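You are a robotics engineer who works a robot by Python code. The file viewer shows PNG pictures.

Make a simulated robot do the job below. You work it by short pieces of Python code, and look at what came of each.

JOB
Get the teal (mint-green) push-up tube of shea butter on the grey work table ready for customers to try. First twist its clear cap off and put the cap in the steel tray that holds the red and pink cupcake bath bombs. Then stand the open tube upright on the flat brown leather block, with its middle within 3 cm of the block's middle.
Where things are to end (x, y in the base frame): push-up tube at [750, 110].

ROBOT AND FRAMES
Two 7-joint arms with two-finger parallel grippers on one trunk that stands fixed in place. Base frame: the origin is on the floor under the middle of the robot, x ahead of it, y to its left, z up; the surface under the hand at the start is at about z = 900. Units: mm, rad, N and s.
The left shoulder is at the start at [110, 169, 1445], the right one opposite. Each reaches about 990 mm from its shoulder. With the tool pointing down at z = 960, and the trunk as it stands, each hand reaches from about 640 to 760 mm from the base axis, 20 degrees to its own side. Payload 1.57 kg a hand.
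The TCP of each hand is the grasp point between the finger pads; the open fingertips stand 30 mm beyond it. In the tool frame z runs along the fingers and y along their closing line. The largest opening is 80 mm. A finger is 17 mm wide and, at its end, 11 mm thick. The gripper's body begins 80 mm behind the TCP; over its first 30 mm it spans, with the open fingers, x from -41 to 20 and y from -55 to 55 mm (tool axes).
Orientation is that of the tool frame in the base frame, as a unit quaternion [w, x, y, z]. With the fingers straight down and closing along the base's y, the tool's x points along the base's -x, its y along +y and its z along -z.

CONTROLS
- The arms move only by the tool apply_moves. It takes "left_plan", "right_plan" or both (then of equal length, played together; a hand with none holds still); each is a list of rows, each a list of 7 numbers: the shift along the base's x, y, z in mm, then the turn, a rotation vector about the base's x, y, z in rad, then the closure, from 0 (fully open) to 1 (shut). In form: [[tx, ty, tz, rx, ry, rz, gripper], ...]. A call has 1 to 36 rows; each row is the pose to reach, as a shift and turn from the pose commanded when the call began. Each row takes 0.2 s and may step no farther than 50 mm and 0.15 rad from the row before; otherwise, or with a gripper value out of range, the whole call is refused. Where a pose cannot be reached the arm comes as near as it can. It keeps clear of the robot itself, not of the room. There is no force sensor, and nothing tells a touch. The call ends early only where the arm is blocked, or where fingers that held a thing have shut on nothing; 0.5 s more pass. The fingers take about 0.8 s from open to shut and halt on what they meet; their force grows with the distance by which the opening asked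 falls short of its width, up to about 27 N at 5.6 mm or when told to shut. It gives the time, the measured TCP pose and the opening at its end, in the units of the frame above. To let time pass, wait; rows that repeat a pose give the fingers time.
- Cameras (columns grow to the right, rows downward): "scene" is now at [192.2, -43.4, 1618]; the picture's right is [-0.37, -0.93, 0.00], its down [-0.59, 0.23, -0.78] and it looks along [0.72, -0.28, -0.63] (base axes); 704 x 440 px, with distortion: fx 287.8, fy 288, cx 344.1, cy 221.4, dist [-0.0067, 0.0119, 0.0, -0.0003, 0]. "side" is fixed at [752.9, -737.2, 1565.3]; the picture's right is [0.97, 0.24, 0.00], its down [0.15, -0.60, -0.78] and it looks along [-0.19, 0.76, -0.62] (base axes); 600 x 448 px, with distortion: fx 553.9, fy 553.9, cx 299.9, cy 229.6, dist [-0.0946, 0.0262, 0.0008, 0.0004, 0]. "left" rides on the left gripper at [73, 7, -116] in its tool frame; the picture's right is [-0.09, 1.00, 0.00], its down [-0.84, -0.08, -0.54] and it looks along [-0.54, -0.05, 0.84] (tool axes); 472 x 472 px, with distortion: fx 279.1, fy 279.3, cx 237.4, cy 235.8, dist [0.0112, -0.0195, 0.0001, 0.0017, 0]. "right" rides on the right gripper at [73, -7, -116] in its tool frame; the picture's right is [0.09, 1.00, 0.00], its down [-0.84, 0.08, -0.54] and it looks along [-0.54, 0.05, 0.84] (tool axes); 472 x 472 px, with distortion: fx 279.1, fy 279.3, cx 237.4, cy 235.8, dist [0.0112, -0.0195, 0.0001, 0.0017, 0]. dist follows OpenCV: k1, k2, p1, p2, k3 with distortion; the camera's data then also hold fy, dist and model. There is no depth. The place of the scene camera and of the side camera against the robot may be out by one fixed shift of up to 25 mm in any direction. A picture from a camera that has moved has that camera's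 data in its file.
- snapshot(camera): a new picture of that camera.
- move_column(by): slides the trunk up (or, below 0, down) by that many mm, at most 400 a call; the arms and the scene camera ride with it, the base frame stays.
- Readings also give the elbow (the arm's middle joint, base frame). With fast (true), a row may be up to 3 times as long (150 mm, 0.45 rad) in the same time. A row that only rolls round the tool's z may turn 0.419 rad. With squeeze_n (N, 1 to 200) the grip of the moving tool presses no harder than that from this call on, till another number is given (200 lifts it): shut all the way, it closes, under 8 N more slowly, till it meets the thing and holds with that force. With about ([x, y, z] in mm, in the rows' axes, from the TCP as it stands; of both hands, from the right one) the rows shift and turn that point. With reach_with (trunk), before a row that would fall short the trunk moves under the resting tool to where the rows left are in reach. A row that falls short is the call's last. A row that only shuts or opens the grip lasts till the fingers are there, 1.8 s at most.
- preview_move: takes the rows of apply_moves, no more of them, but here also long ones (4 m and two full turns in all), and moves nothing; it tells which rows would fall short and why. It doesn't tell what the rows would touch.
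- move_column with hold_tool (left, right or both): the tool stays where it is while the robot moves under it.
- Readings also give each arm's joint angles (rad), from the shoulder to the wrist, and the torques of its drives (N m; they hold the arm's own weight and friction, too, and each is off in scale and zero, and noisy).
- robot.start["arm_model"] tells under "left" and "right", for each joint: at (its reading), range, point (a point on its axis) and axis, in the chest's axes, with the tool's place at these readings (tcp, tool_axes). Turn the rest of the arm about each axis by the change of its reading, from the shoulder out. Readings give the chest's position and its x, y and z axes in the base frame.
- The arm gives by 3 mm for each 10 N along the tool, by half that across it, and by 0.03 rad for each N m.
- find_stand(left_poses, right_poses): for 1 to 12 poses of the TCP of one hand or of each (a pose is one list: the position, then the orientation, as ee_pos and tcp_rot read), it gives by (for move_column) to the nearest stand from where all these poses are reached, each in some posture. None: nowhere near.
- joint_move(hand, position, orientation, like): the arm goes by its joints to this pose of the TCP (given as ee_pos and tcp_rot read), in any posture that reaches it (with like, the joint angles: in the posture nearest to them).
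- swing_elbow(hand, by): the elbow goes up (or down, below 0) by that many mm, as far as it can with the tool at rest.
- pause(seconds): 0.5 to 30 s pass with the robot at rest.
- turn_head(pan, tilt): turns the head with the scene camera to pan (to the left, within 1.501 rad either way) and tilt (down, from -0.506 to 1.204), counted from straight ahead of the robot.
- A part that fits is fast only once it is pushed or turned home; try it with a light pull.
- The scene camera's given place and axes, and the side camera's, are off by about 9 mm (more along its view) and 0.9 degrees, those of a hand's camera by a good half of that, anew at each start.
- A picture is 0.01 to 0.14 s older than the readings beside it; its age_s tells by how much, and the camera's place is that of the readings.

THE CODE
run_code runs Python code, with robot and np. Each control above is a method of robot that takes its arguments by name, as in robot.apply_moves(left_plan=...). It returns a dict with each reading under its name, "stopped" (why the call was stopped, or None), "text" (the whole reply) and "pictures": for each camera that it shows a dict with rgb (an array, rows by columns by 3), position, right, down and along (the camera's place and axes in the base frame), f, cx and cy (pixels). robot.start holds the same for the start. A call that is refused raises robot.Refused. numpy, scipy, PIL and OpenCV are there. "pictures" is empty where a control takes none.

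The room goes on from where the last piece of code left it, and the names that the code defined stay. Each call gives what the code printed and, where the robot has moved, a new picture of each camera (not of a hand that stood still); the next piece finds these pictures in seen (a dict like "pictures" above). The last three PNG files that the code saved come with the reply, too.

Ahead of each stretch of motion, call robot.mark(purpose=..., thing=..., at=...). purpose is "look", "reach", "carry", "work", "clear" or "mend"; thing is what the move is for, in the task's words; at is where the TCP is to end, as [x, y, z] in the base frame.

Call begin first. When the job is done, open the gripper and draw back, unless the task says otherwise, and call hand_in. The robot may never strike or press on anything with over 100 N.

Request:
begin()

```text
The code runs in /workdir/runs/start0.
t: 0.0
left_ee_pos: [692.1, 171.4, 1198.5]
left_tcp_rot: [-0.001, 0.001, 1.0, 0.0]
left_opening: 80.1
left_joint angles: [0.525, 0.649, -0.325, 0.044, 0.253, -0.679, 0.208]
left_joint torques: [1.12, 13.24, 4.18, 2.08, 0.23, 0.01, -0.01]
left_elbow: [498.7, 210.4, 1421.6]
right_ee_pos: [552.8, -449.0, 1171.8]
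right_tcp_rot: [-0.001, -0.001, 1.0, 0.001]
right_opening: 80.2
right_joint angles: [1.548, 0.637, -0.606, 0.101, 0.363, -0.689, -0.175]
right_joint torques: [-0.03, 8.13, 3.46, 4.14, 0.04, -0.06, -0.06]
right_elbow: [361.1, -412.9, 1390.6]
trunk travel left (down, up): [-759.0, 131.0]
chest position: [5.2, -0.8, 1359.2]
chest axes: [[1.0, 0.0, -0.0031], [0.0, 1.0, 0.0008], [0.0031, -0.0008, 1.0]]
head pan, tilt: [-0.375, 0.677]
at 0 s; pictures: scene, right, left, side
```

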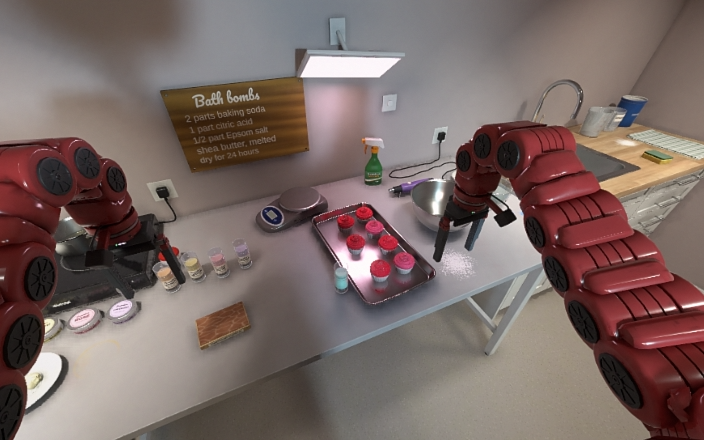

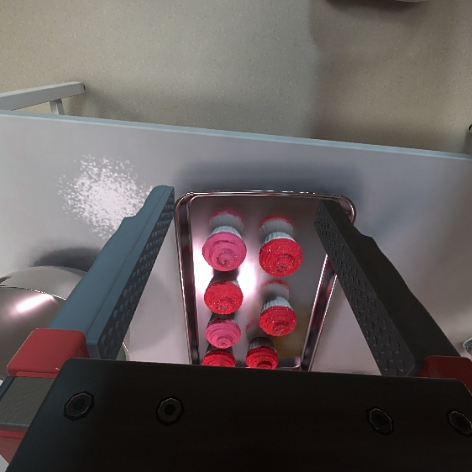

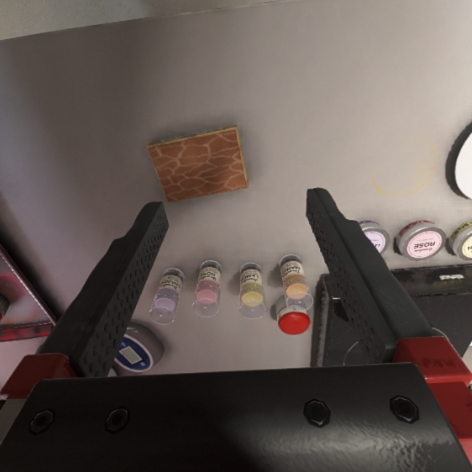

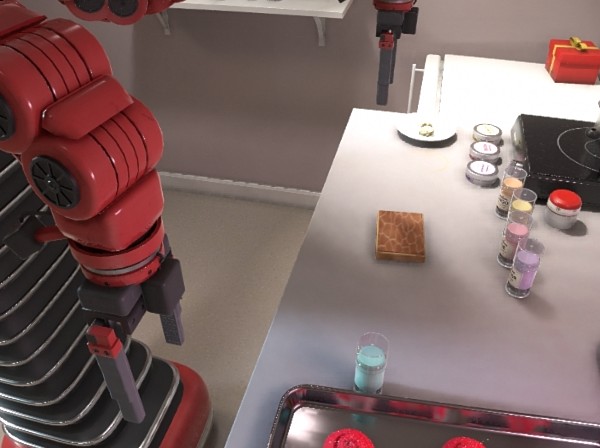

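```python
import cv2, json
from PIL import Image
S=robot.start
print(S.keys())
for k,v in S['pictures'].items():
    print(k,{a:b for a,b in v.items() if a!='rgb'})
print(S['arm_model'])
def crop(p,box,scale,name):
    im=Image.fromarray(p['rgb']).crop(box)
    im=im.resize((im.width*scale,im.height*scale),Image.BICUBIC); im.save(name)
P=S['pictures']
crop(P['scene'],(300,190,450,320),7,'a.png')
crop(P['side'],(320,310,440,420),8,'b.png')
crop(P['side'],(460,140,600,320),6,'c.png')
```

```text
dict_keys(['stopped', 'text', 't', 'left_ee_pos', 'left_tcp_rot', 'left_opening', 'left_joint angles', 'left_joint torques', 'left_elbow', 'right_ee_pos', 'right_tcp_rot', 'right_opening', 'right_joint angles', 'right_joint torques', 'right_elbow', 'trunk travel left (down, up)', 'chest position', 'chest axes', 'head pan, tilt', 'pictures', 'arm_model'])
scene {'position': array([ 192.2,  -43.4, 1618. ]), 'right': array([-3.663e-01, -9.305e-01,  4.000e-04]), 'down': array([-0.5861,  0.2303, -0.7768]), 'along': array([ 0.7228, -0.2848, -0.6297]), 'f': 287.8, 'cx': 344.1, 'cy': 221.4, 'fy': 288.0, 'dist': array([-0.0067,  0.0119,  0.    , -0.0003,  0.    ]), 'model': 'radial', 'age_s': 0.043}
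right {'position': array([ 480.1, -456.9, 1287.8]), 'right': array([-9.010e-02,  9.959e-01,  5.000e-04]), 'down': array([0.8374, 0.0755, 0.5414]), 'along': array([ 0.5391,  0.0492, -0.8408]), 'f': 279.1, 'cx': 237.4, 'cy': 235.8, 'fy': 279.3, 'dist': array([ 0.0112, -0.0195,  0.0001,  0.0017,  0.    ]), 'model': 'radial', 'age_s': 0.052}
left {'position': array([ 617.3,  178.4, 1314.4]), 'right': array([0.093 , 0.9956, 0.0018]), 'down': array([ 0.8378, -0.0792,  0.5403]), 'along': array([ 0.538 , -0.0488, -0.8415]), 'f': 279.1, 'cx': 237.4, 'cy': 235.8, 'fy': 279.3, 'dist': array([ 0.0112, -0.0195,  0.0001,  0.0017,  0.    ]), 'model': 'radial', 'age_s': 0.048}
side {'position': array([ 752.9, -737.2, 1565.3]), 'right': array([0.9703, 0.242 , 0.    ]), 'down': array([ 0.1509, -0.6049, -0.7818]), 'along': array([-0.1892,  0.7586, -0.6235]), 'f': 553.9, 'cx': 299.9, 'cy': 229.6, 'fy': 553.9, 'dist': array([-0.0946,  0.0262,  0.0008,  0.0004,  0.    ]), 'model': 'radial', 'age_s': 0.04}
{'left': {'at': [0.52465, 0.64979, -0.3255, 0.04416, 0.25377, -0.67963, 0.20787], 'range': [[-2.46091, 2.46091], [-0.41888, 0.64577], [-0.62832, 0.62832], [-0.29671, 0.64577], [-2.86234, 2.86234], [-0.68068, 0.68068], [-3.00197, 3.00197]], 'point': [[105.5, 170.5, 85.8], [184.1, 215.6, -60.3], [283.4, 251.9, -18.6], [494.8, 213.7, 63.7], [545.0, 203.1, 89.9], [683.3, 173.9, 58.4], [683.6, 173.9, -1.6]], 'axis': [[-0.0031, 0.0008, 1.0], [1.5026, -2.5966, 0.0066], [-0.6453, -0.3687, 1.8568], [-0.3527, -3.8829, -0.8936], [-0.871, 0.1839, -0.4555], [-0.6201, -2.9352, 0.0004], [-0.0049, 0.0012, 1.0]], 'slides': [False, False, False, False, False, False, False], 'tcp': [684.3, 173.7, -156.6], 'tool_axes': [[-1.0, 0.0003, -0.0049], [0.0003, 1.0, -0.0012], [0.0049, -0.0012, -1.0]]}, 'right': {'at':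 [1.54758, 0.63652, -0.60563, 0.1014, 0.36285, -0.68993, -0.17506], 'range': [[-2.46091, 2.46091], [-0.41888, 0.64577], [-0.62832, 0.62832], [-0.29671, 0.64577], [-2.86234, 2.86234], [-0.68068, 0.68068], [-3.00197, 3.00197]], 'point': [[105.5, -168.3, 86.0], [108.1, -257.6, -62.1], [143.0, -355.8, -27.1], [356.0, -414.3, 32.8], [405.6, -423.2, 60.5], [544.7, -447.9, 31.9], [545.0, -447.9, -28.1]], 'axis': [[0.0031, -0.0008, -1.0], [-2.9992, -0.0694, -0.0092], [0.0212, -0.6655, -1.8859], [-1.3286, -3.5626, 1.2422], [0.8625, -0.1535, 0.4823], [-0.5248, -2.9537, -0.0014], [0.0045, -0.0003, -1.0]], 'slides': [False, False, False, False, False, False, False], 'tcp': [545.7, -447.9, -183.1], 'tool_axes': [[-1.0, 0.0008, -0.0045], [0.0008, 1.0, -0.0003], [0.0045, -0.0003, -1.0]]}}
at 0 s; pictures: a.png, b.png, c.png
```

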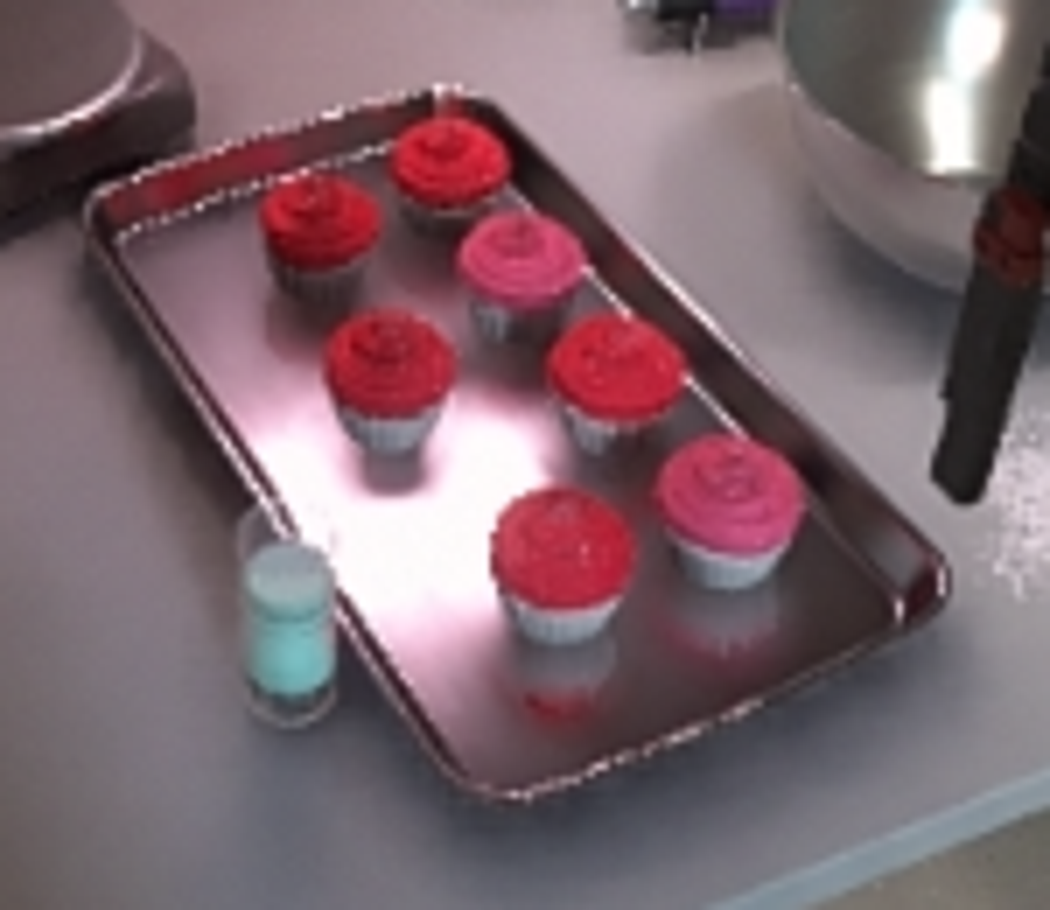

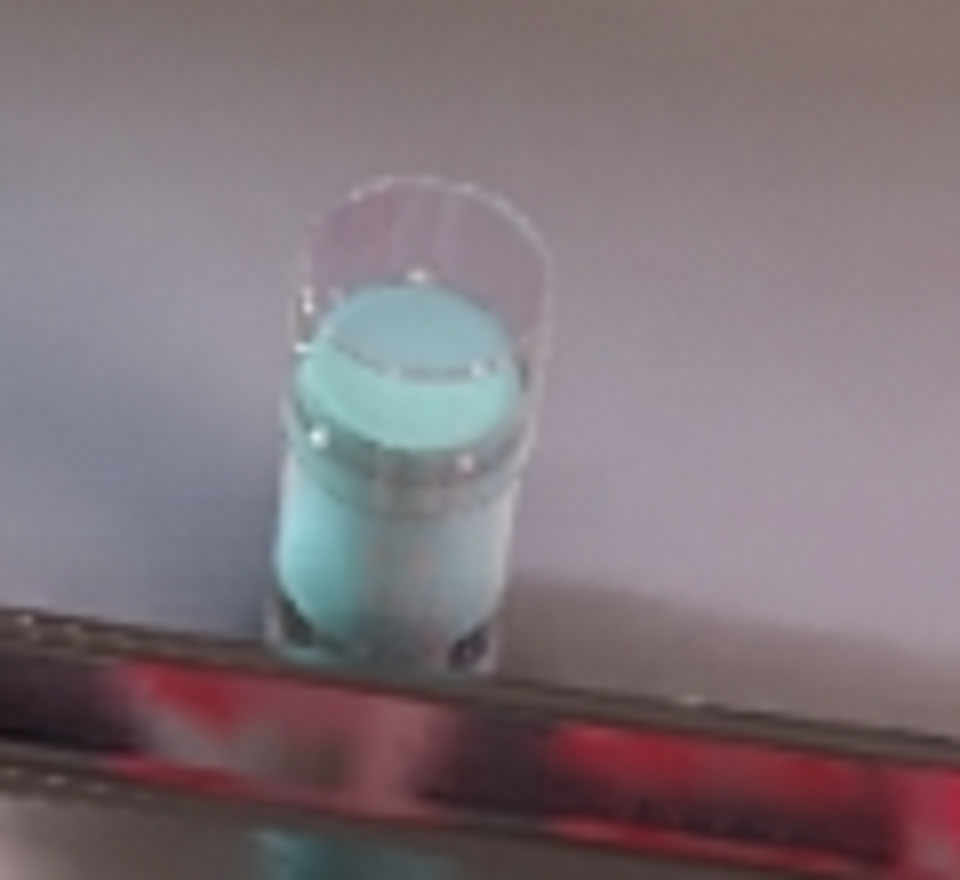

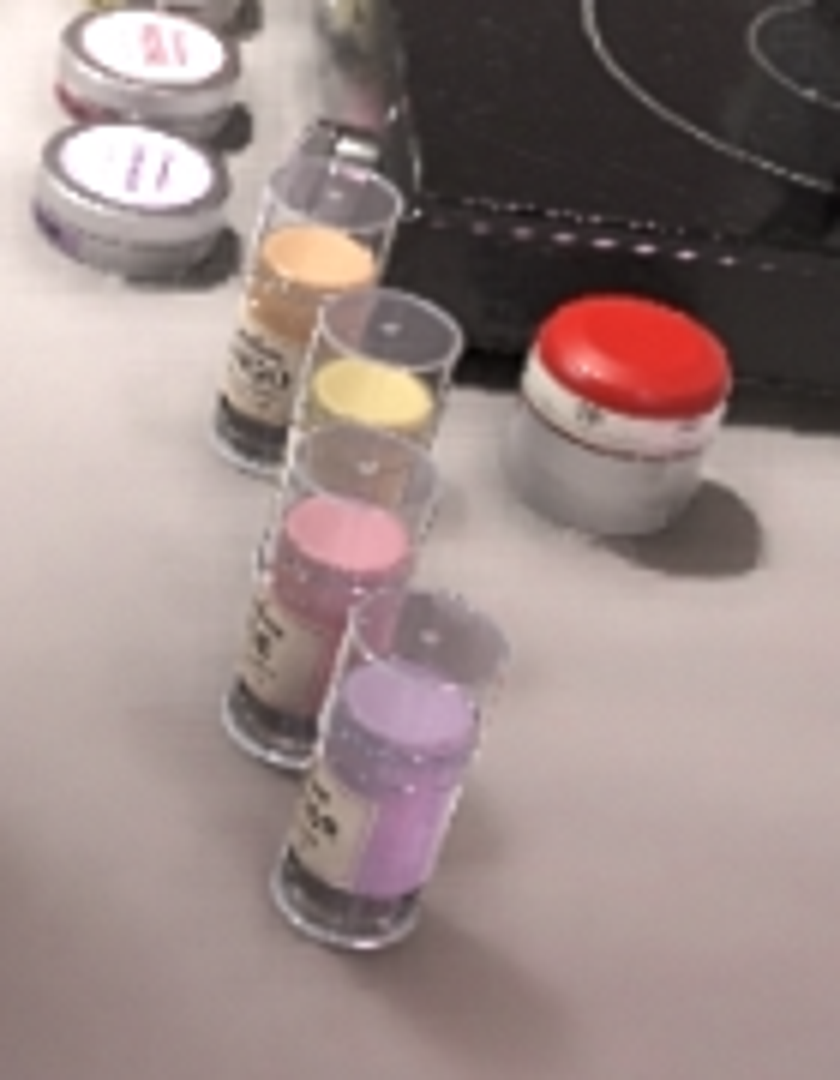

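```python
def Kd(p):
    return np.array([[p['f'],0,p['cx']],[0,p['fy'],p['cy']],[0,0,1.]]),np.array(p['dist'],float)
def Rm(p):
    R=np.array([p['right'],p['down'],p['along']],float)
    u,s,vt=np.linalg.svd(R); return u@vt
def ray(p,uv):
    K,d=Kd(p); n=cv2.undistortPoints(np.array([[uv]],float),K,d)[0,0]
    v=Rm(p).T@np.array([n[0],n[1],1.]); return np.array(p['position'],float),v/np.linalg.norm(v)
def onz(p,uv,z):
    o,v=ray(p,uv); return o+v*(z-o[2])/v[2]
def proj(p,X):
    K,d=Kd(p); X=np.atleast_2d(np.array(X,float)); c=(X-np.array(p['position']))@Rm(p).T
    return cv2.projectPoints(c,np.zeros(3),np.zeros(3),K,d)[0][:,0]
def tri(obs):
    A=np.zeros((3,3));b=np.zeros(3);rs=[ray(p,uv) for p,uv in obs]
    for o,v in rs:
        M=np.eye(3)-np.outer(v,v);A+=M;b+=M@o
    X=np.linalg.solve(A,b)
    return X,[round(float(np.linalg.norm(np.cross(X-o,v))),1) for o,v in rs]
np.set_printoptions(precision=2,suppress=True)
crop(P['scene'],(140,230,270,360),8,'a.png')
crop(P['left'],(130,110,330,345),5,'b.png')
crop(P['side'],(360,195,440,275),10,'c.png')
```

```text
at 0 s; pictures: a.png, b.png, c.png
```

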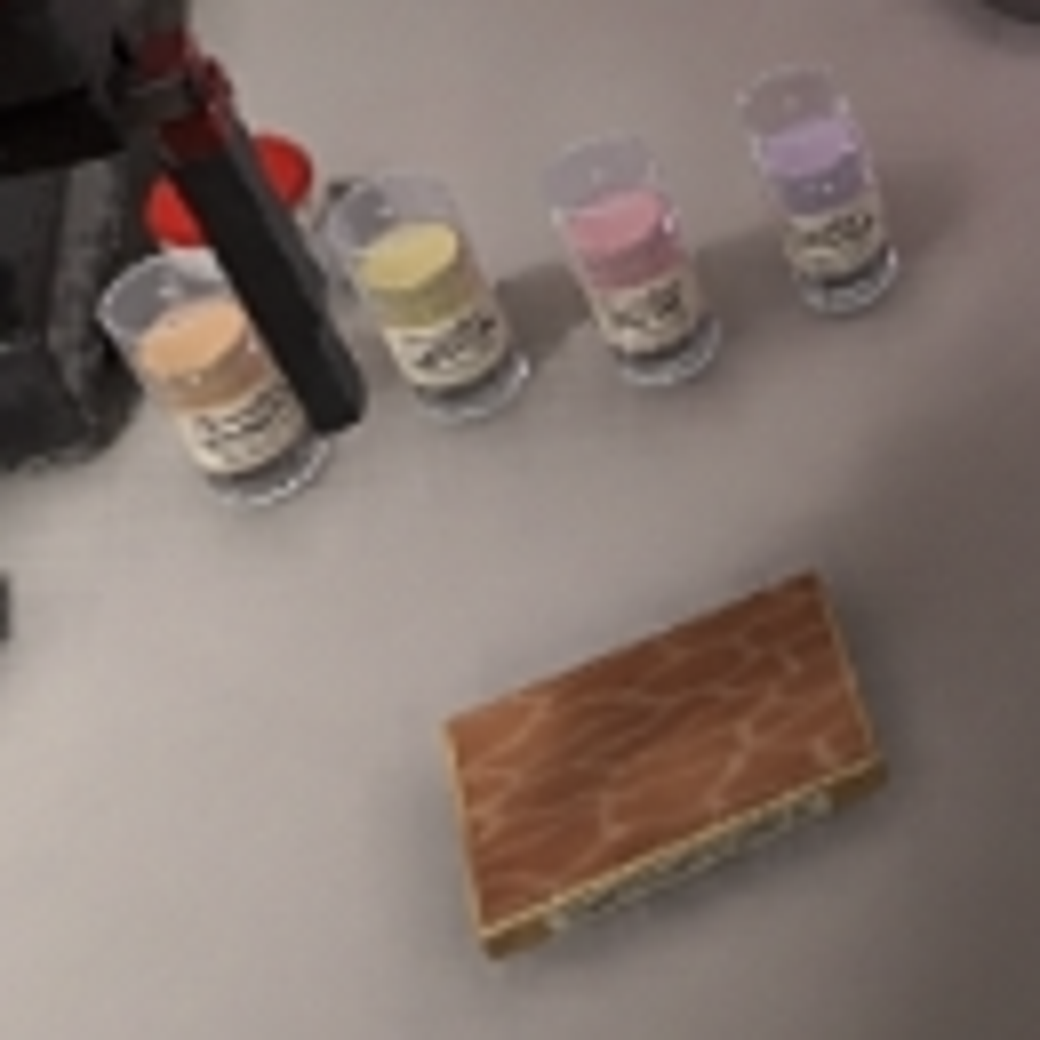

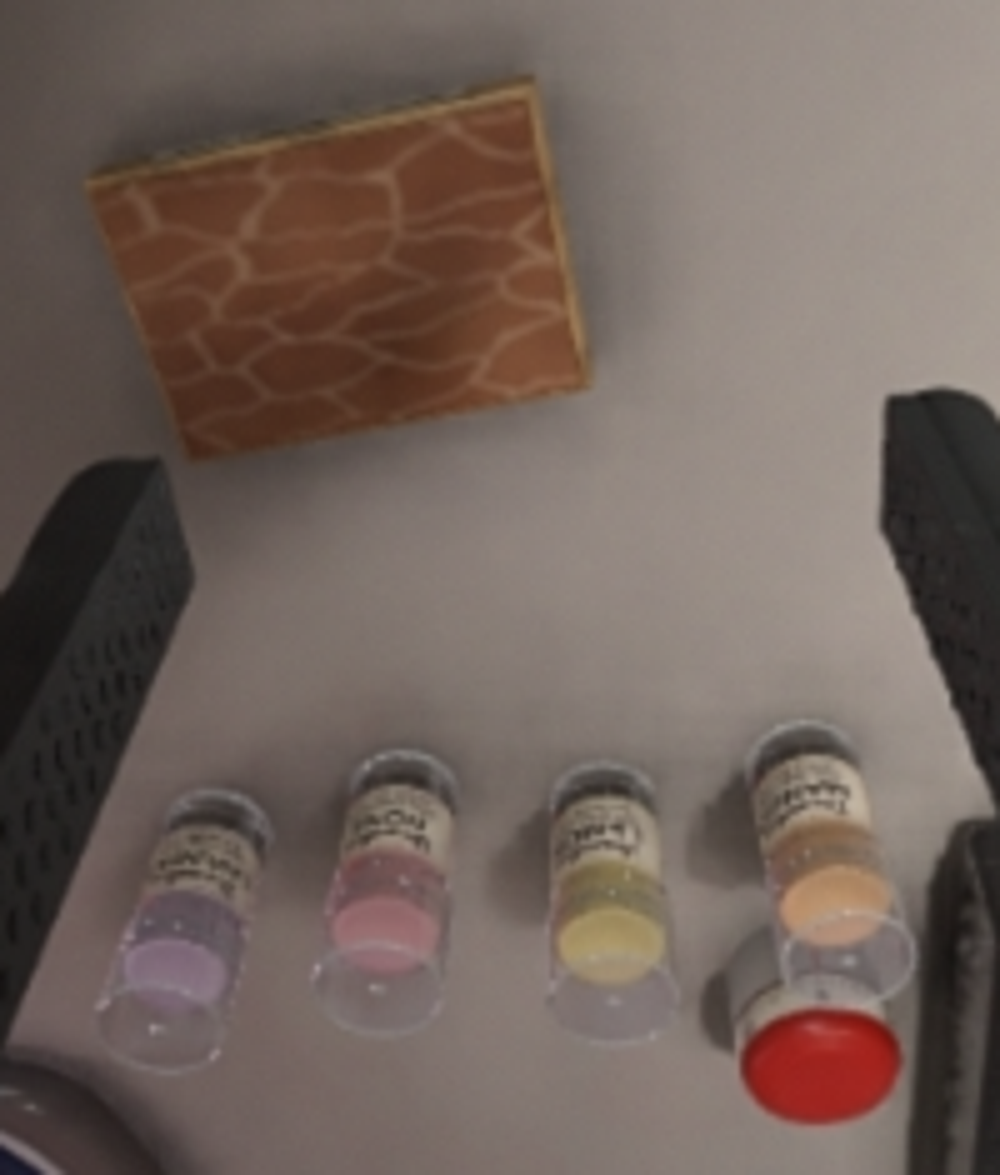

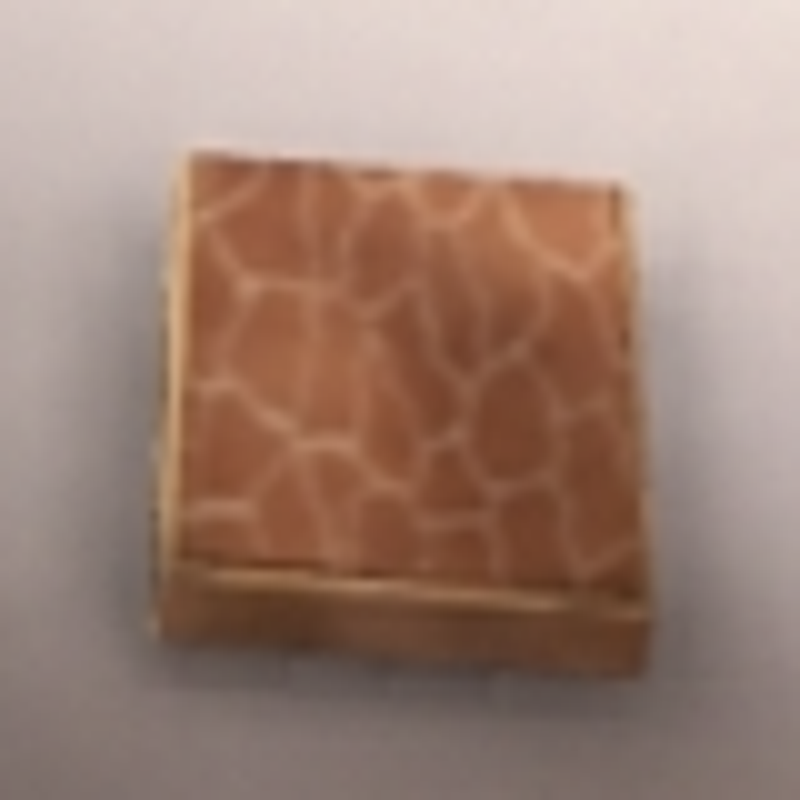

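```python
def cp(x0,y0,s): return lambda X,Y:(x0+X/s-0.5,y0+Y/s-0.5)
sa=cp(140,230,8); lb=cp(130,110,5); sc=cp(360,195,10); s2=cp(460,140,6); s3=cp(320,310,8); sa2=cp(300,190,7)
pts={
'blk_nl':{'scene':sa(482,935),'left':lb(535,85),'side':sc(182,152)},
'blk_nr':{'scene':sa(880,755),'left':lb(87,185),'side':sc(165,572)},
'blk_fr':{'scene':sa(817,567),'left':lb(188,463),'side':sc(653,608)},
'blk_fl':{'scene':sa(443,722),'left':lb(592,388),'side':sc(632,184)},
'purple':{'scene':sa(793,101),'left':lb(157,1029),'side':s2(431,637)},
'pink':{'scene':sa(598,176),'left':lb(379,990),'side':s2(368,467)},
'yellow':{'scene':sa(385,212),'left':lb(612,997),'side':s2(391,328)},
'orange':{'scene':sa(163,290),'left':lb(848,956),'side':s2(336,196)},
'purple_b':{'scene':sa(808,148),'left':lb(175,970),'side':s2(410,708)},
'pink_b':{'scene':sa(618,222),'left':lb(385,932),'side':s2(347,535)},
'yellow_b':{'scene':sa(410,257),'left':lb(611,945),'side':s2(372,395)},
'orange_b':{'scene':sa(195,338),'left':lb(836,905),'side':s2(318,258)},
'teal_top':{'scene':sa2(287,548),'side':s3(424,276)},
'teal_b':{'scene':sa2(289,575),'side':s3(410,366)},
}
for k,o in pts.items():
    print(k,*tri([(P[c],uv) for c,uv in o.items()]))
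    if 'left' in o: print('    ',[tri([(P[c],o[c]) for c in cs])[0] for cs in [('scene','side'),('scene','left'),('side','left')]])
crop(P['right'],(160,170,370,380),5,'a.png')
crop(P['side'],(250,370,600,448),4,'b.png')
```

```text
blk_nl [690.37 170.61 896.18] [9.7, 10.3, 5.1]
     [array([684.32, 170.43, 896.73]), array([704.94, 173.22, 861.96]), array([693.62, 169.01, 904.75])]
blk_nr [705.24  39.15 899.75] [8.4, 10.0, 3.7]
     [array([699.93,  40.67, 898.34]), array([714.5 ,  36.11, 881.2 ]), array([708.28,  38.11, 905.98])]
blk_fr [793.    49.92 901.96] [9.8, 11.3, 2.7]
     [array([788.3 ,  52.64, 897.67]), array([804.7 ,  47.6 , 884.65]), array([795.87,  47.87, 908.77])]
blk_fl [779.79 181.22 898.41] [11.7, 12.4, 3.8]
     [array([774.05, 183.57, 895.07]), array([804.43, 185.89, 857.32]), array([782.78, 177.95, 908.01])]
purple [957.58  21.21 986.7 ] [10.4, 11.9, 2.2]
     [array([957.08,  26.04, 977.6 ]), array([951.89,  22.84, 992.9 ]), array([959.97,  17.42, 992.35])]
pink [945.28  97.34 985.81] [12.1, 13.2, 1.4]
     [array([944.  , 102.63, 976.45]), array([942.41,  97.72, 989.24]), array([947.96,  93.51, 992.63])]
yellow [956.52 173.7  985.15] [13.1, 13.4, 0.7]
     [array([956.1 , 181.  , 974.93]), array([946.56, 172.55, 994.22]), array([958.92, 168.51, 992.87])]
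orange [945.07 250.11 983.99] [13.4, 14.0, 0.8]
     [array([943.79, 257.58, 974.14]), array([950.07, 251.65, 979.94]), array([946.98, 244.02, 992.64])]
purple_b [958.29  21.29 960.03] [10.7, 11.7, 1.5]
     [array([957.68,  26.2 , 950.99]), array([954.49,  22.38, 964.44]), array([960.66,  17.59, 966.06])]
pink_b [945.23  96.94 960.01] [12.2, 13.0, 1.0]
     [array([943.67, 102.11, 950.93]), array([946.26,  97.08, 959.65]), array([947.84,  93.23, 967.14])]
yellow_b [957.52 173.7  959.46] [13.5, 14.2, 0.9]
     [array([956.07, 180.07, 949.45]), array([959.23, 174.03, 958.46]), array([959.97, 168.96, 967.69])]
orange_b [945.07 249.88 958.87] [14.7, 15.2, 0.8]
     [array([942.67, 256.27, 949.12]), array([974.39, 258.54, 931.1 ]), array([947.33, 244.36, 968.53])]
teal_top [ 729.44 -242.56  979.17] [1.5, 1.5]
teal_b [ 730.16 -244.69  959.19] [0.1, 0.1]
at 0 s; pictures: a.png, b.png
```

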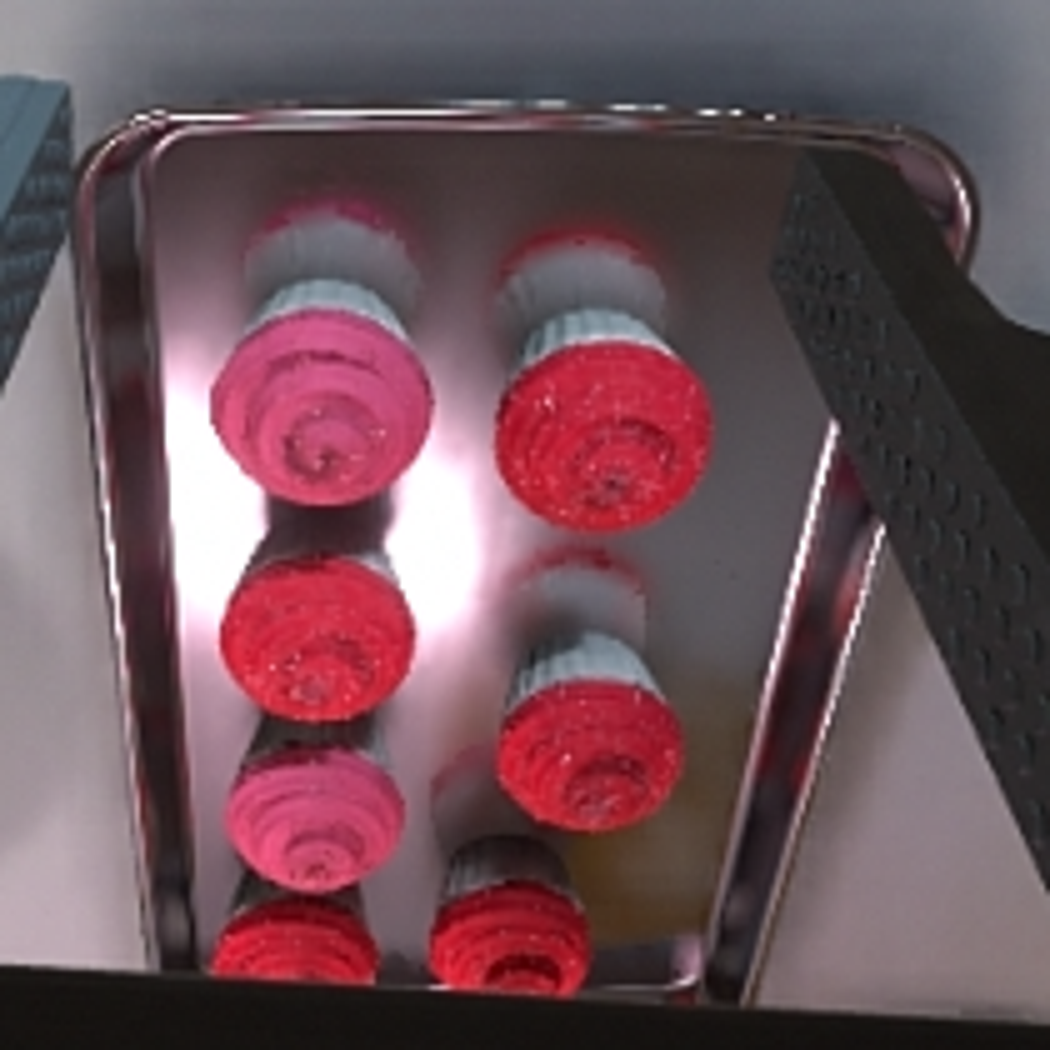

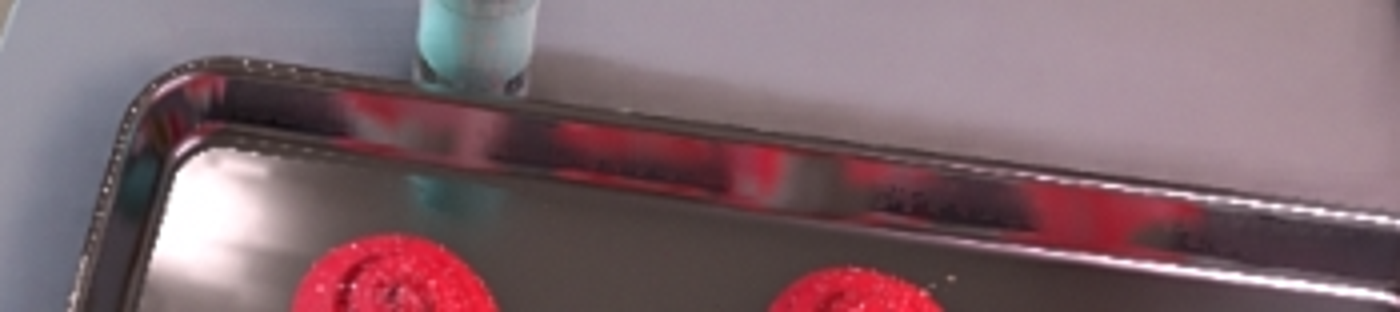

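```python
def crop(p,box,scale,name,gamma=1.0):
    a=p['rgb']
    if gamma!=1: a=(255*(a/255.)**gamma).astype(np.uint8)
    im=Image.fromarray(a).crop(box)
    im=im.resize((im.width*scale,im.height*scale),Image.BICUBIC)
    if name: im.save(name)
    return im
def hcat(ims,name):
    W=sum(i.width for i in ims);H=max(i.height for i in ims);o=Image.new('RGB',(W,H));x=0
    for i in ims:o.paste(i,(x,0));x+=i.width
    o.save(name)
def tool(pos,q):
    from scipy.spatial.transform import Rotation as Ro
    return np.array(pos,float),Ro.from_quat([q[1],q[2],q[3],q[0]]).as_matrix()
from scipy.spatial.transform import Rotation as Ro
from PIL import ImageDraw
def tips(hand,St):
    p,R=tool(St[hand+'_ee_pos'],St[hand+'_tcp_rot']);o=St[hand+'_opening']/2
    return [[p+R@np.array([x,s*y,30]) for x,y in [(-8.5,o),(8.5,o),(8.5,o+11),(-8.5,o+11)]] for s in (-1,1)]
def over(p,box,scale,polys,gamma=1.0,col=(0,255,0)):
    im=crop(p,box,scale,None,gamma);d=ImageDraw.Draw(im)
    for pl in polys:
        uv=proj(p,pl);uv=(uv+0.5-np.array(box[:2]))*scale
        d.line([tuple(x) for x in uv]+[tuple(uv[0])],fill=col)
    return im
T=tips('left',S)+tips('right',S)
hcat([over(P['scene'],(100,220,200,320),8,T,.6),over(P['scene'],(410,185,510,285),8,T,.6)],'a.png')
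hcat([over(P['side'],(340,20,440,120),8,T,.6),over(P['side'],(100,330,200,430),8,T,.6)],'b.png')
hcat([over(P['left'],(125,160,350,260),4,T[:2],.6),over(P['right'],(125,160,350,260),4,T[2:],.6)],'c.png')
```

```text
at 0 s; pictures: a.png, b.png, c.png
```

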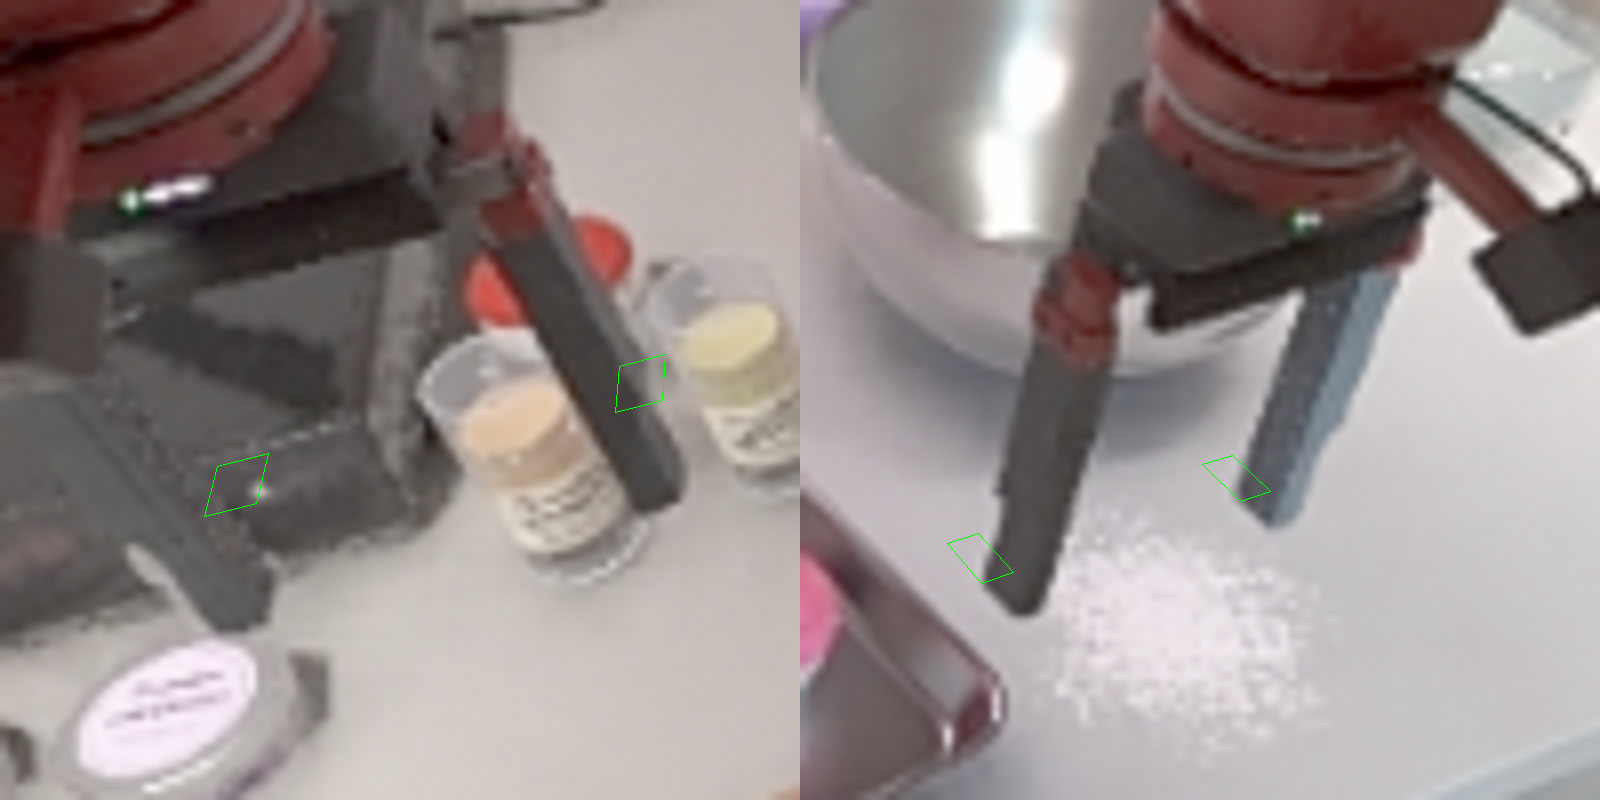

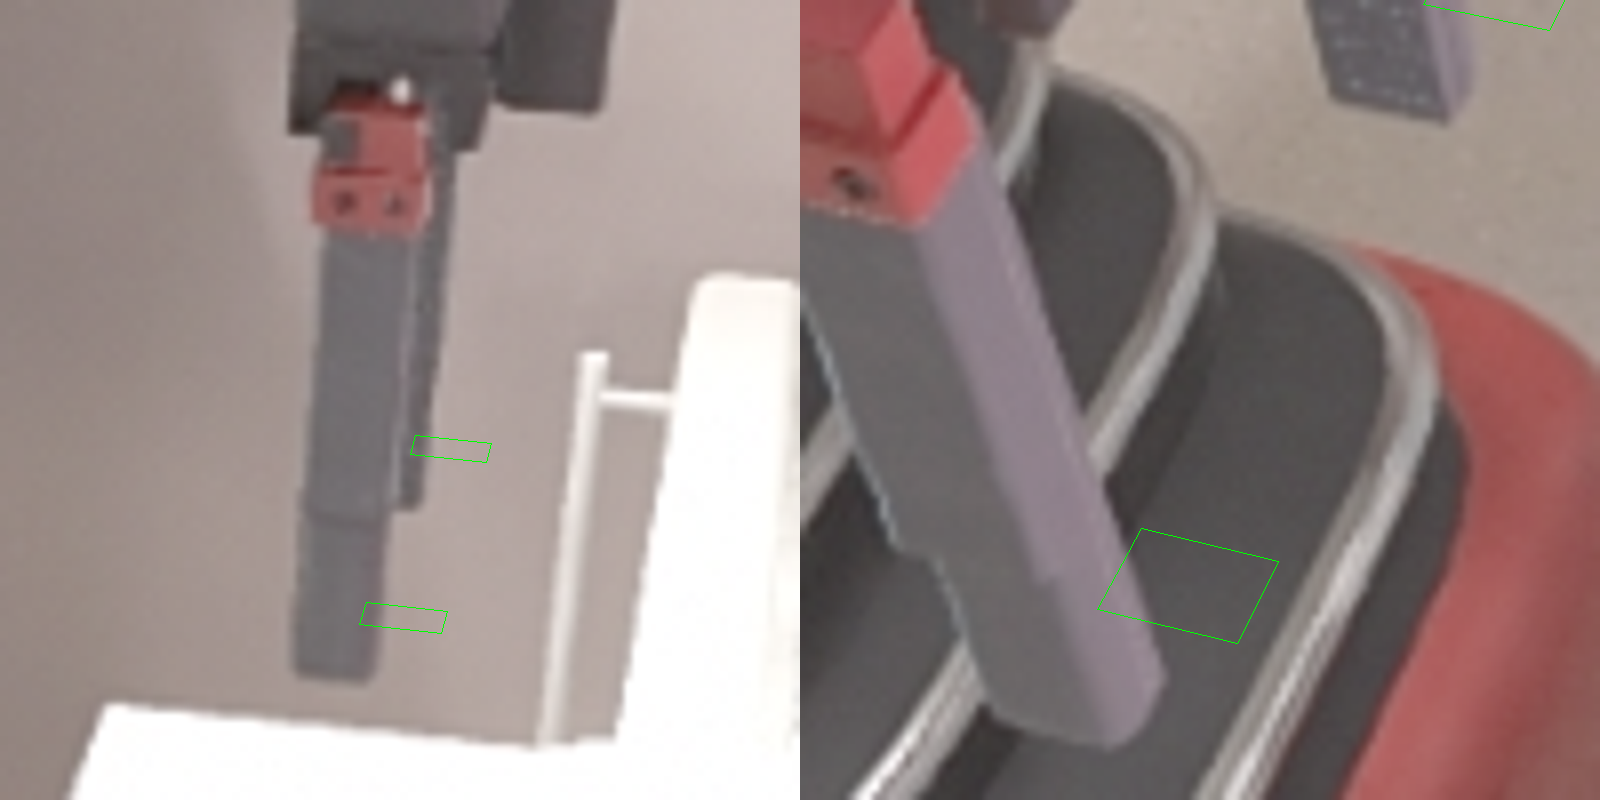

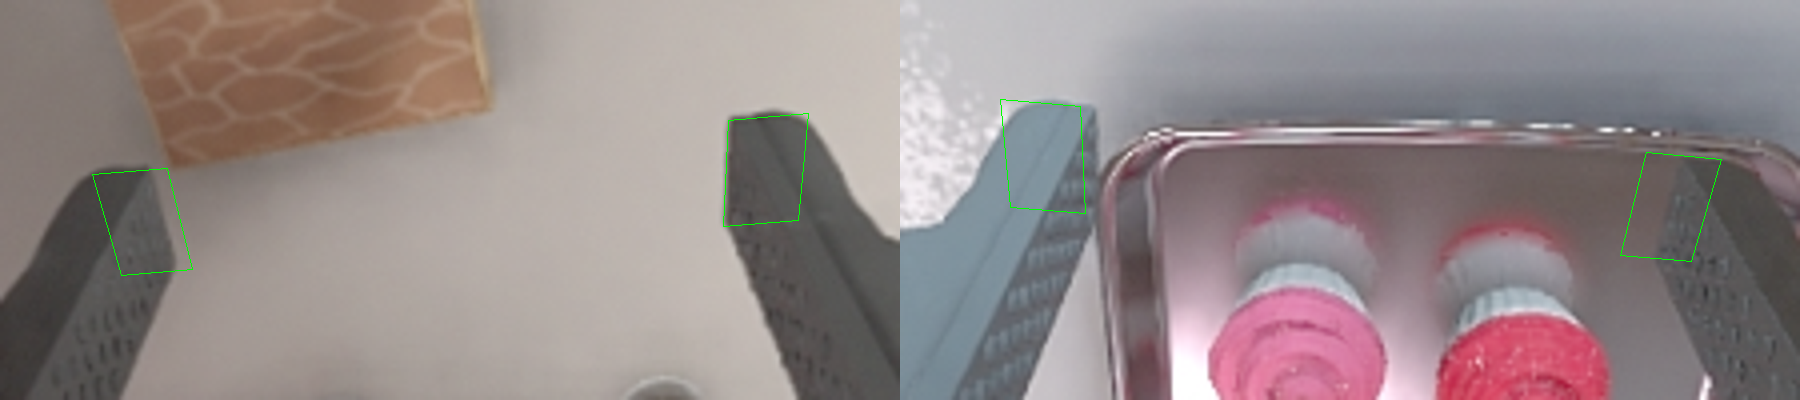

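```python
from scipy.optimize import least_squares
CAM=['scene','side','left','right']
corr={c:np.zeros(6) for c in CAM}
def fix(p,c,k=None):
    k=corr[c] if k is None else k
    R=Rm(p);q=dict(p);q['position']=np.array(p['position'])+R.T@k[:3]
    R2=Ro.from_rotvec(k[3:]).as_matrix()@R
    q['right'],q['down'],q['along']=R2
    return q
def TP(St,hand,x,s,t,z=30):
    p,R=tool(St[hand+'_ee_pos'],St[hand+'_tcp_rot']);o=St[hand+'_opening']/2
    return p+R@np.array([x,s*(o+t),z])
h=cp(125,160,4);a1=cp(100,220,8);a2=cp(410,185,8);b1=cp(340,20,8);b2=cp(100,330,8)
ti=0.8;to=10
known=[('left',P['left'],h(150,166),TP(S,'left',8.5,-1,ti),1),('left',P['left'],h(176,266),TP(S,'left',-8.5,-1,ti),1),
('left',P['left'],h(727,118),TP(S,'left',8.5,1,ti),1),('left',P['left'],h(724,224),TP(S,'left',-8.5,1,ti),1),
('right',P['right'],h(198,108),TP(S,'right',8.5,-1,ti),1),('right',P['right'],h(199,213),TP(S,'right',-8.5,-1,ti),1),
('right',P['right'],h(780,160),TP(S,'right',8.5,1,ti),1),('right',P['right'],h(756,258),TP(S,'right',-8.5,1,ti),1),
('side',P['side'],b1(295,675),TP(S,'left',8.5,-1,to),1),('side',P['side'],b1(372,683),TP(S,'left',-8.5,-1,to),1),('side',P['side'],b1(420,510),TP(S,'left',-8.5,1,ti),1),
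('side',P['side'],b2(310,748),TP(S,'right',-8.5,-1,to),1.5),('side',P['side'],b2(366,680),TP(S,'right',-8.5,-1,ti),1.5),
('side',P['side'],b2(532,97),TP(S,'right',8.5,1,ti),1),('side',P['side'],b2(650,123),TP(S,'right',-8.5,1,ti),1),
('scene',P['scene'],a1(638,516),TP(S,'left',8.5,-1,ti),.7),('scene',P['scene'],a1(682,500),TP(S,'left',8.5,-1,to),.7),
('scene',P['scene'],a1(222,632),TP(S,'left',8.5,1,to),.7),('scene',P['scene'],a1(268,620),TP(S,'left',8.5,1,ti),.7),
('scene',P['scene'],a2(218,617),TP(S,'right',8.5,1,to),.7),('scene',P['scene'],a2(242,607),TP(S,'right',8.5,1,ti),.7),
('scene',P['scene'],a2(472,528),TP(S,'right',8.5,-1,ti),.7),('scene',P['scene'],a2(497,517),TP(S,'right',8.5,-1,to),.7)]
rr=cp(160,170,5);sb=cp(250,370,4)
obs=[]
for k,o in pts.items():
    for c,uv in o.items(): obs.append((k,c,P[c],uv,0.5 if not (k=='teal_top' and c=='scene') else 2))
for k,o in {'c_pink1':{'right':rr(322,455),'scene':sa2(735,462)},'c_red1':{'right':rr(612,487),'scene':sa2(562,512),'side':sb(392,295)},
 'c_red2':{'right':rr(312,688),'scene':sa2(620,345)},'c_redm':{'right':rr(600,795),'scene':sa2(390,340)},'c_pink2':{'right':rr(318,868),'scene':sa2(522,232)}}.items():
    for c,uv in o.items(): obs.append((k,c,P[c],uv,1.3))
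samez=[['blk_nl','blk_nr','blk_fr','blk_fl'],['purple','pink','yellow','orange','teal_top'],['purple_b','pink_b','yellow_b','orange_b','teal_b'],['c_pink1','c_red1','c_red2','c_redm','c_pink2']]
def BA():
    names=sorted({o[0] for o in obs})
    X0=np.array([tri([(fix(o[2],o[1]),o[3]) for o in obs if o[0]==n])[0] for n in names])
    def res(v):
        k={c:v[6*i:6*i+6] for i,c in enumerate(CAM)};X=dict(zip(names,v[24:].reshape(-1,3)));r=[];cache={}
        def F(p,c):
            if id(p) not in cache: cache[id(p)]=fix(p,c,k[c])
            return cache[id(p)]
        for c,p,uv,W,s in known: r+=list((proj(F(p,c),W)[0]-uv)/s)
        for n,c,p,uv,s in obs: r+=list((proj(F(p,c),X[n])[0]-uv)/s)
        for c in CAM:
            st,sr=(15,0.012) if c in('scene','side') else (3,0.006)
            r+=list(k[c][:3]/st)+list(k[c][3:]/sr)
        for g in samez:
            z=np.array([X[n][2] for n in g]);r+=list((z-z.mean())/0.7)
        return np.array(r)
    s=least_squares(res,np.r_[np.concatenate([corr[c] for c in CAM]),X0.ravel()],x_scale='jac',loss='soft_l1')
    for i,c in enumerate(CAM): corr[c]=s.x[6*i:6*i+6];print(c,corr[c][:3],np.degrees(corr[c][3:]))
    print('rms',np.sqrt(np.mean(s.fun**2)),'max',np.abs(s.fun).max())
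    return dict(zip(names,s.x[24:].reshape(-1,3)))
X=BA()
for k,v in X.items():print(k,v)
print(np.mean([X[k] for k in samez[0]],0))
```

```text
scene [-11.46 -14.5    4.91] [-0.07 -0.49 -1.52]
side [ 14.54 -12.13  -0.12] [ 0.02  0.1  -0.28]
left [ 1.84 -0.87  1.17] [0.42 0.17 0.21]
right [-3.99 -0.06  2.09] [-0.2  -0.18  0.2 ]
rms 0.44316013552994116 max 2.212060768579695
blk_fl [787.73 179.63 917.99]
blk_fr [801.03  51.66 918.16]
blk_nl [699.42 170.   917.85]
blk_nr [714.07  42.49 917.72]
c_pink1 [ 731.3  -456.26  962.94]
c_pink2 [ 919.23 -444.8   962.95]
c_red1 [ 733.69 -370.03  963.05]
c_red2 [ 826.92 -452.48  962.91]
c_redm [ 870.64 -349.27  962.91]
orange [953.06 246.55 998.68]
orange_b [953.42 246.76 974.06]
pink [953.6   96.31 999.02]
pink_b [953.18  95.96 974.01]
purple [965.47  20.66 999.16]
purple_b [965.72  20.79 973.76]
teal_b [ 740.86 -239.84  974.14]
teal_top [ 741.34 -240.42  998.86]
yellow [964.84 171.29 998.87]
yellow_b [965.64 171.49 973.98]
[750.56 110.94 917.93]
at 0 s; pictures: none, as the robot has not moved
```

```python
F={c:fix(P[c],c) for c in CAM}
def circ(x,y,z,r,n=40): return [[x+r*np.cos(a),y+r*np.sin(a),z] for a in np.linspace(0,2*np.pi,n)]
tx,ty=741,-240
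cs=lambda x,y:[circ(x,y,999,22),circ(x,y,960,22),circ(x,y,900,21)]
hcat([over(F['side'],(345,320,400,400),12,cs(tx,ty)),over(F['scene'],(322,255,362,300),20,cs(tx,ty))],'a.png')
hcat([over(F['side'],(495,230,555,305),12,cs(965.5,20.7)),crop(F['side'],(495,230,555,305),12,None),over(F['left'],(230,255,275,325),12,cs(965,171.3))],'b.png')
for n,uv in [('rim nl',sa2(490,800)),('rim nr',sa2(950,590)),('rim fr',sa2(460,88)),('rim fl',sa2(85,205))]: print(n,onz(F['scene'],uv,925))
for uv in [(230,58),(620,110),(1390,212),(75,300)]: print('side rim',onz(F['side'],sb(*uv),925))
for uv in [(230,145),(620,185),(1390,295),(148,290)]: print('side floor',onz(F['side'],sb(*uv),902))
for uv in [(880,530),(755,980),(500,102),(980,215)]: print('right rim',onz(F['right'],rr(*uv),925))
for uv in [(832,430),(700,960)]: print('right floor',onz(F['right'],rr(*uv),902))
for uv in [(353,109),(226,446)]: print('edge',onz(F['side'],uv,900))
for uv in [(130,434),(540,263)]: print('edge',onz(F['scene'],uv,900))
for uv in [(0,114),(470,157)]: print('edge',onz(F['right'],uv,900))
```

```text
rim nl [ 637.11 -285.48  925.  ]
rim nr [ 654.03 -524.86  925.  ]
rim fr [1094.78 -495.92  925.  ]
rim fl [1078.11 -253.91  925.  ]
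side rim [ 659.43 -271.04  925.  ]
side rim [ 794.73 -260.95  925.  ]
side rim [1052.5  -245.14  925.  ]
side rim [ 632.86 -373.51  925.  ]
side floor [ 664.15 -290.61  902.  ]
side floor [ 798.96 -275.13  902.  ]
side floor [1057.86 -261.61  902.  ]
side floor [ 650.68 -351.66  902.  ]
right rim [ 774.54 -266.56  925.  ]
right rim [1029.28 -248.76  925.  ]
right rim [ 632.99 -415.13  925.  ]
right rim [ 654.98 -271.45  925.  ]
right floor [ 751.24 -282.99  902.  ]
right floor [1051.47 -263.83  902.  ]
edge [572.74 634.77 900.  ]
edge [ 574.01 -375.77  900.  ]
edge [566.09 313.45 900.  ]
edge [ 568.68 -892.1   900.  ]
edge [ 570.08 -760.57  900.  ]
edge [ 567.09 -127.41  900.  ]
at 0 s; pictures: a.png, b.png
```

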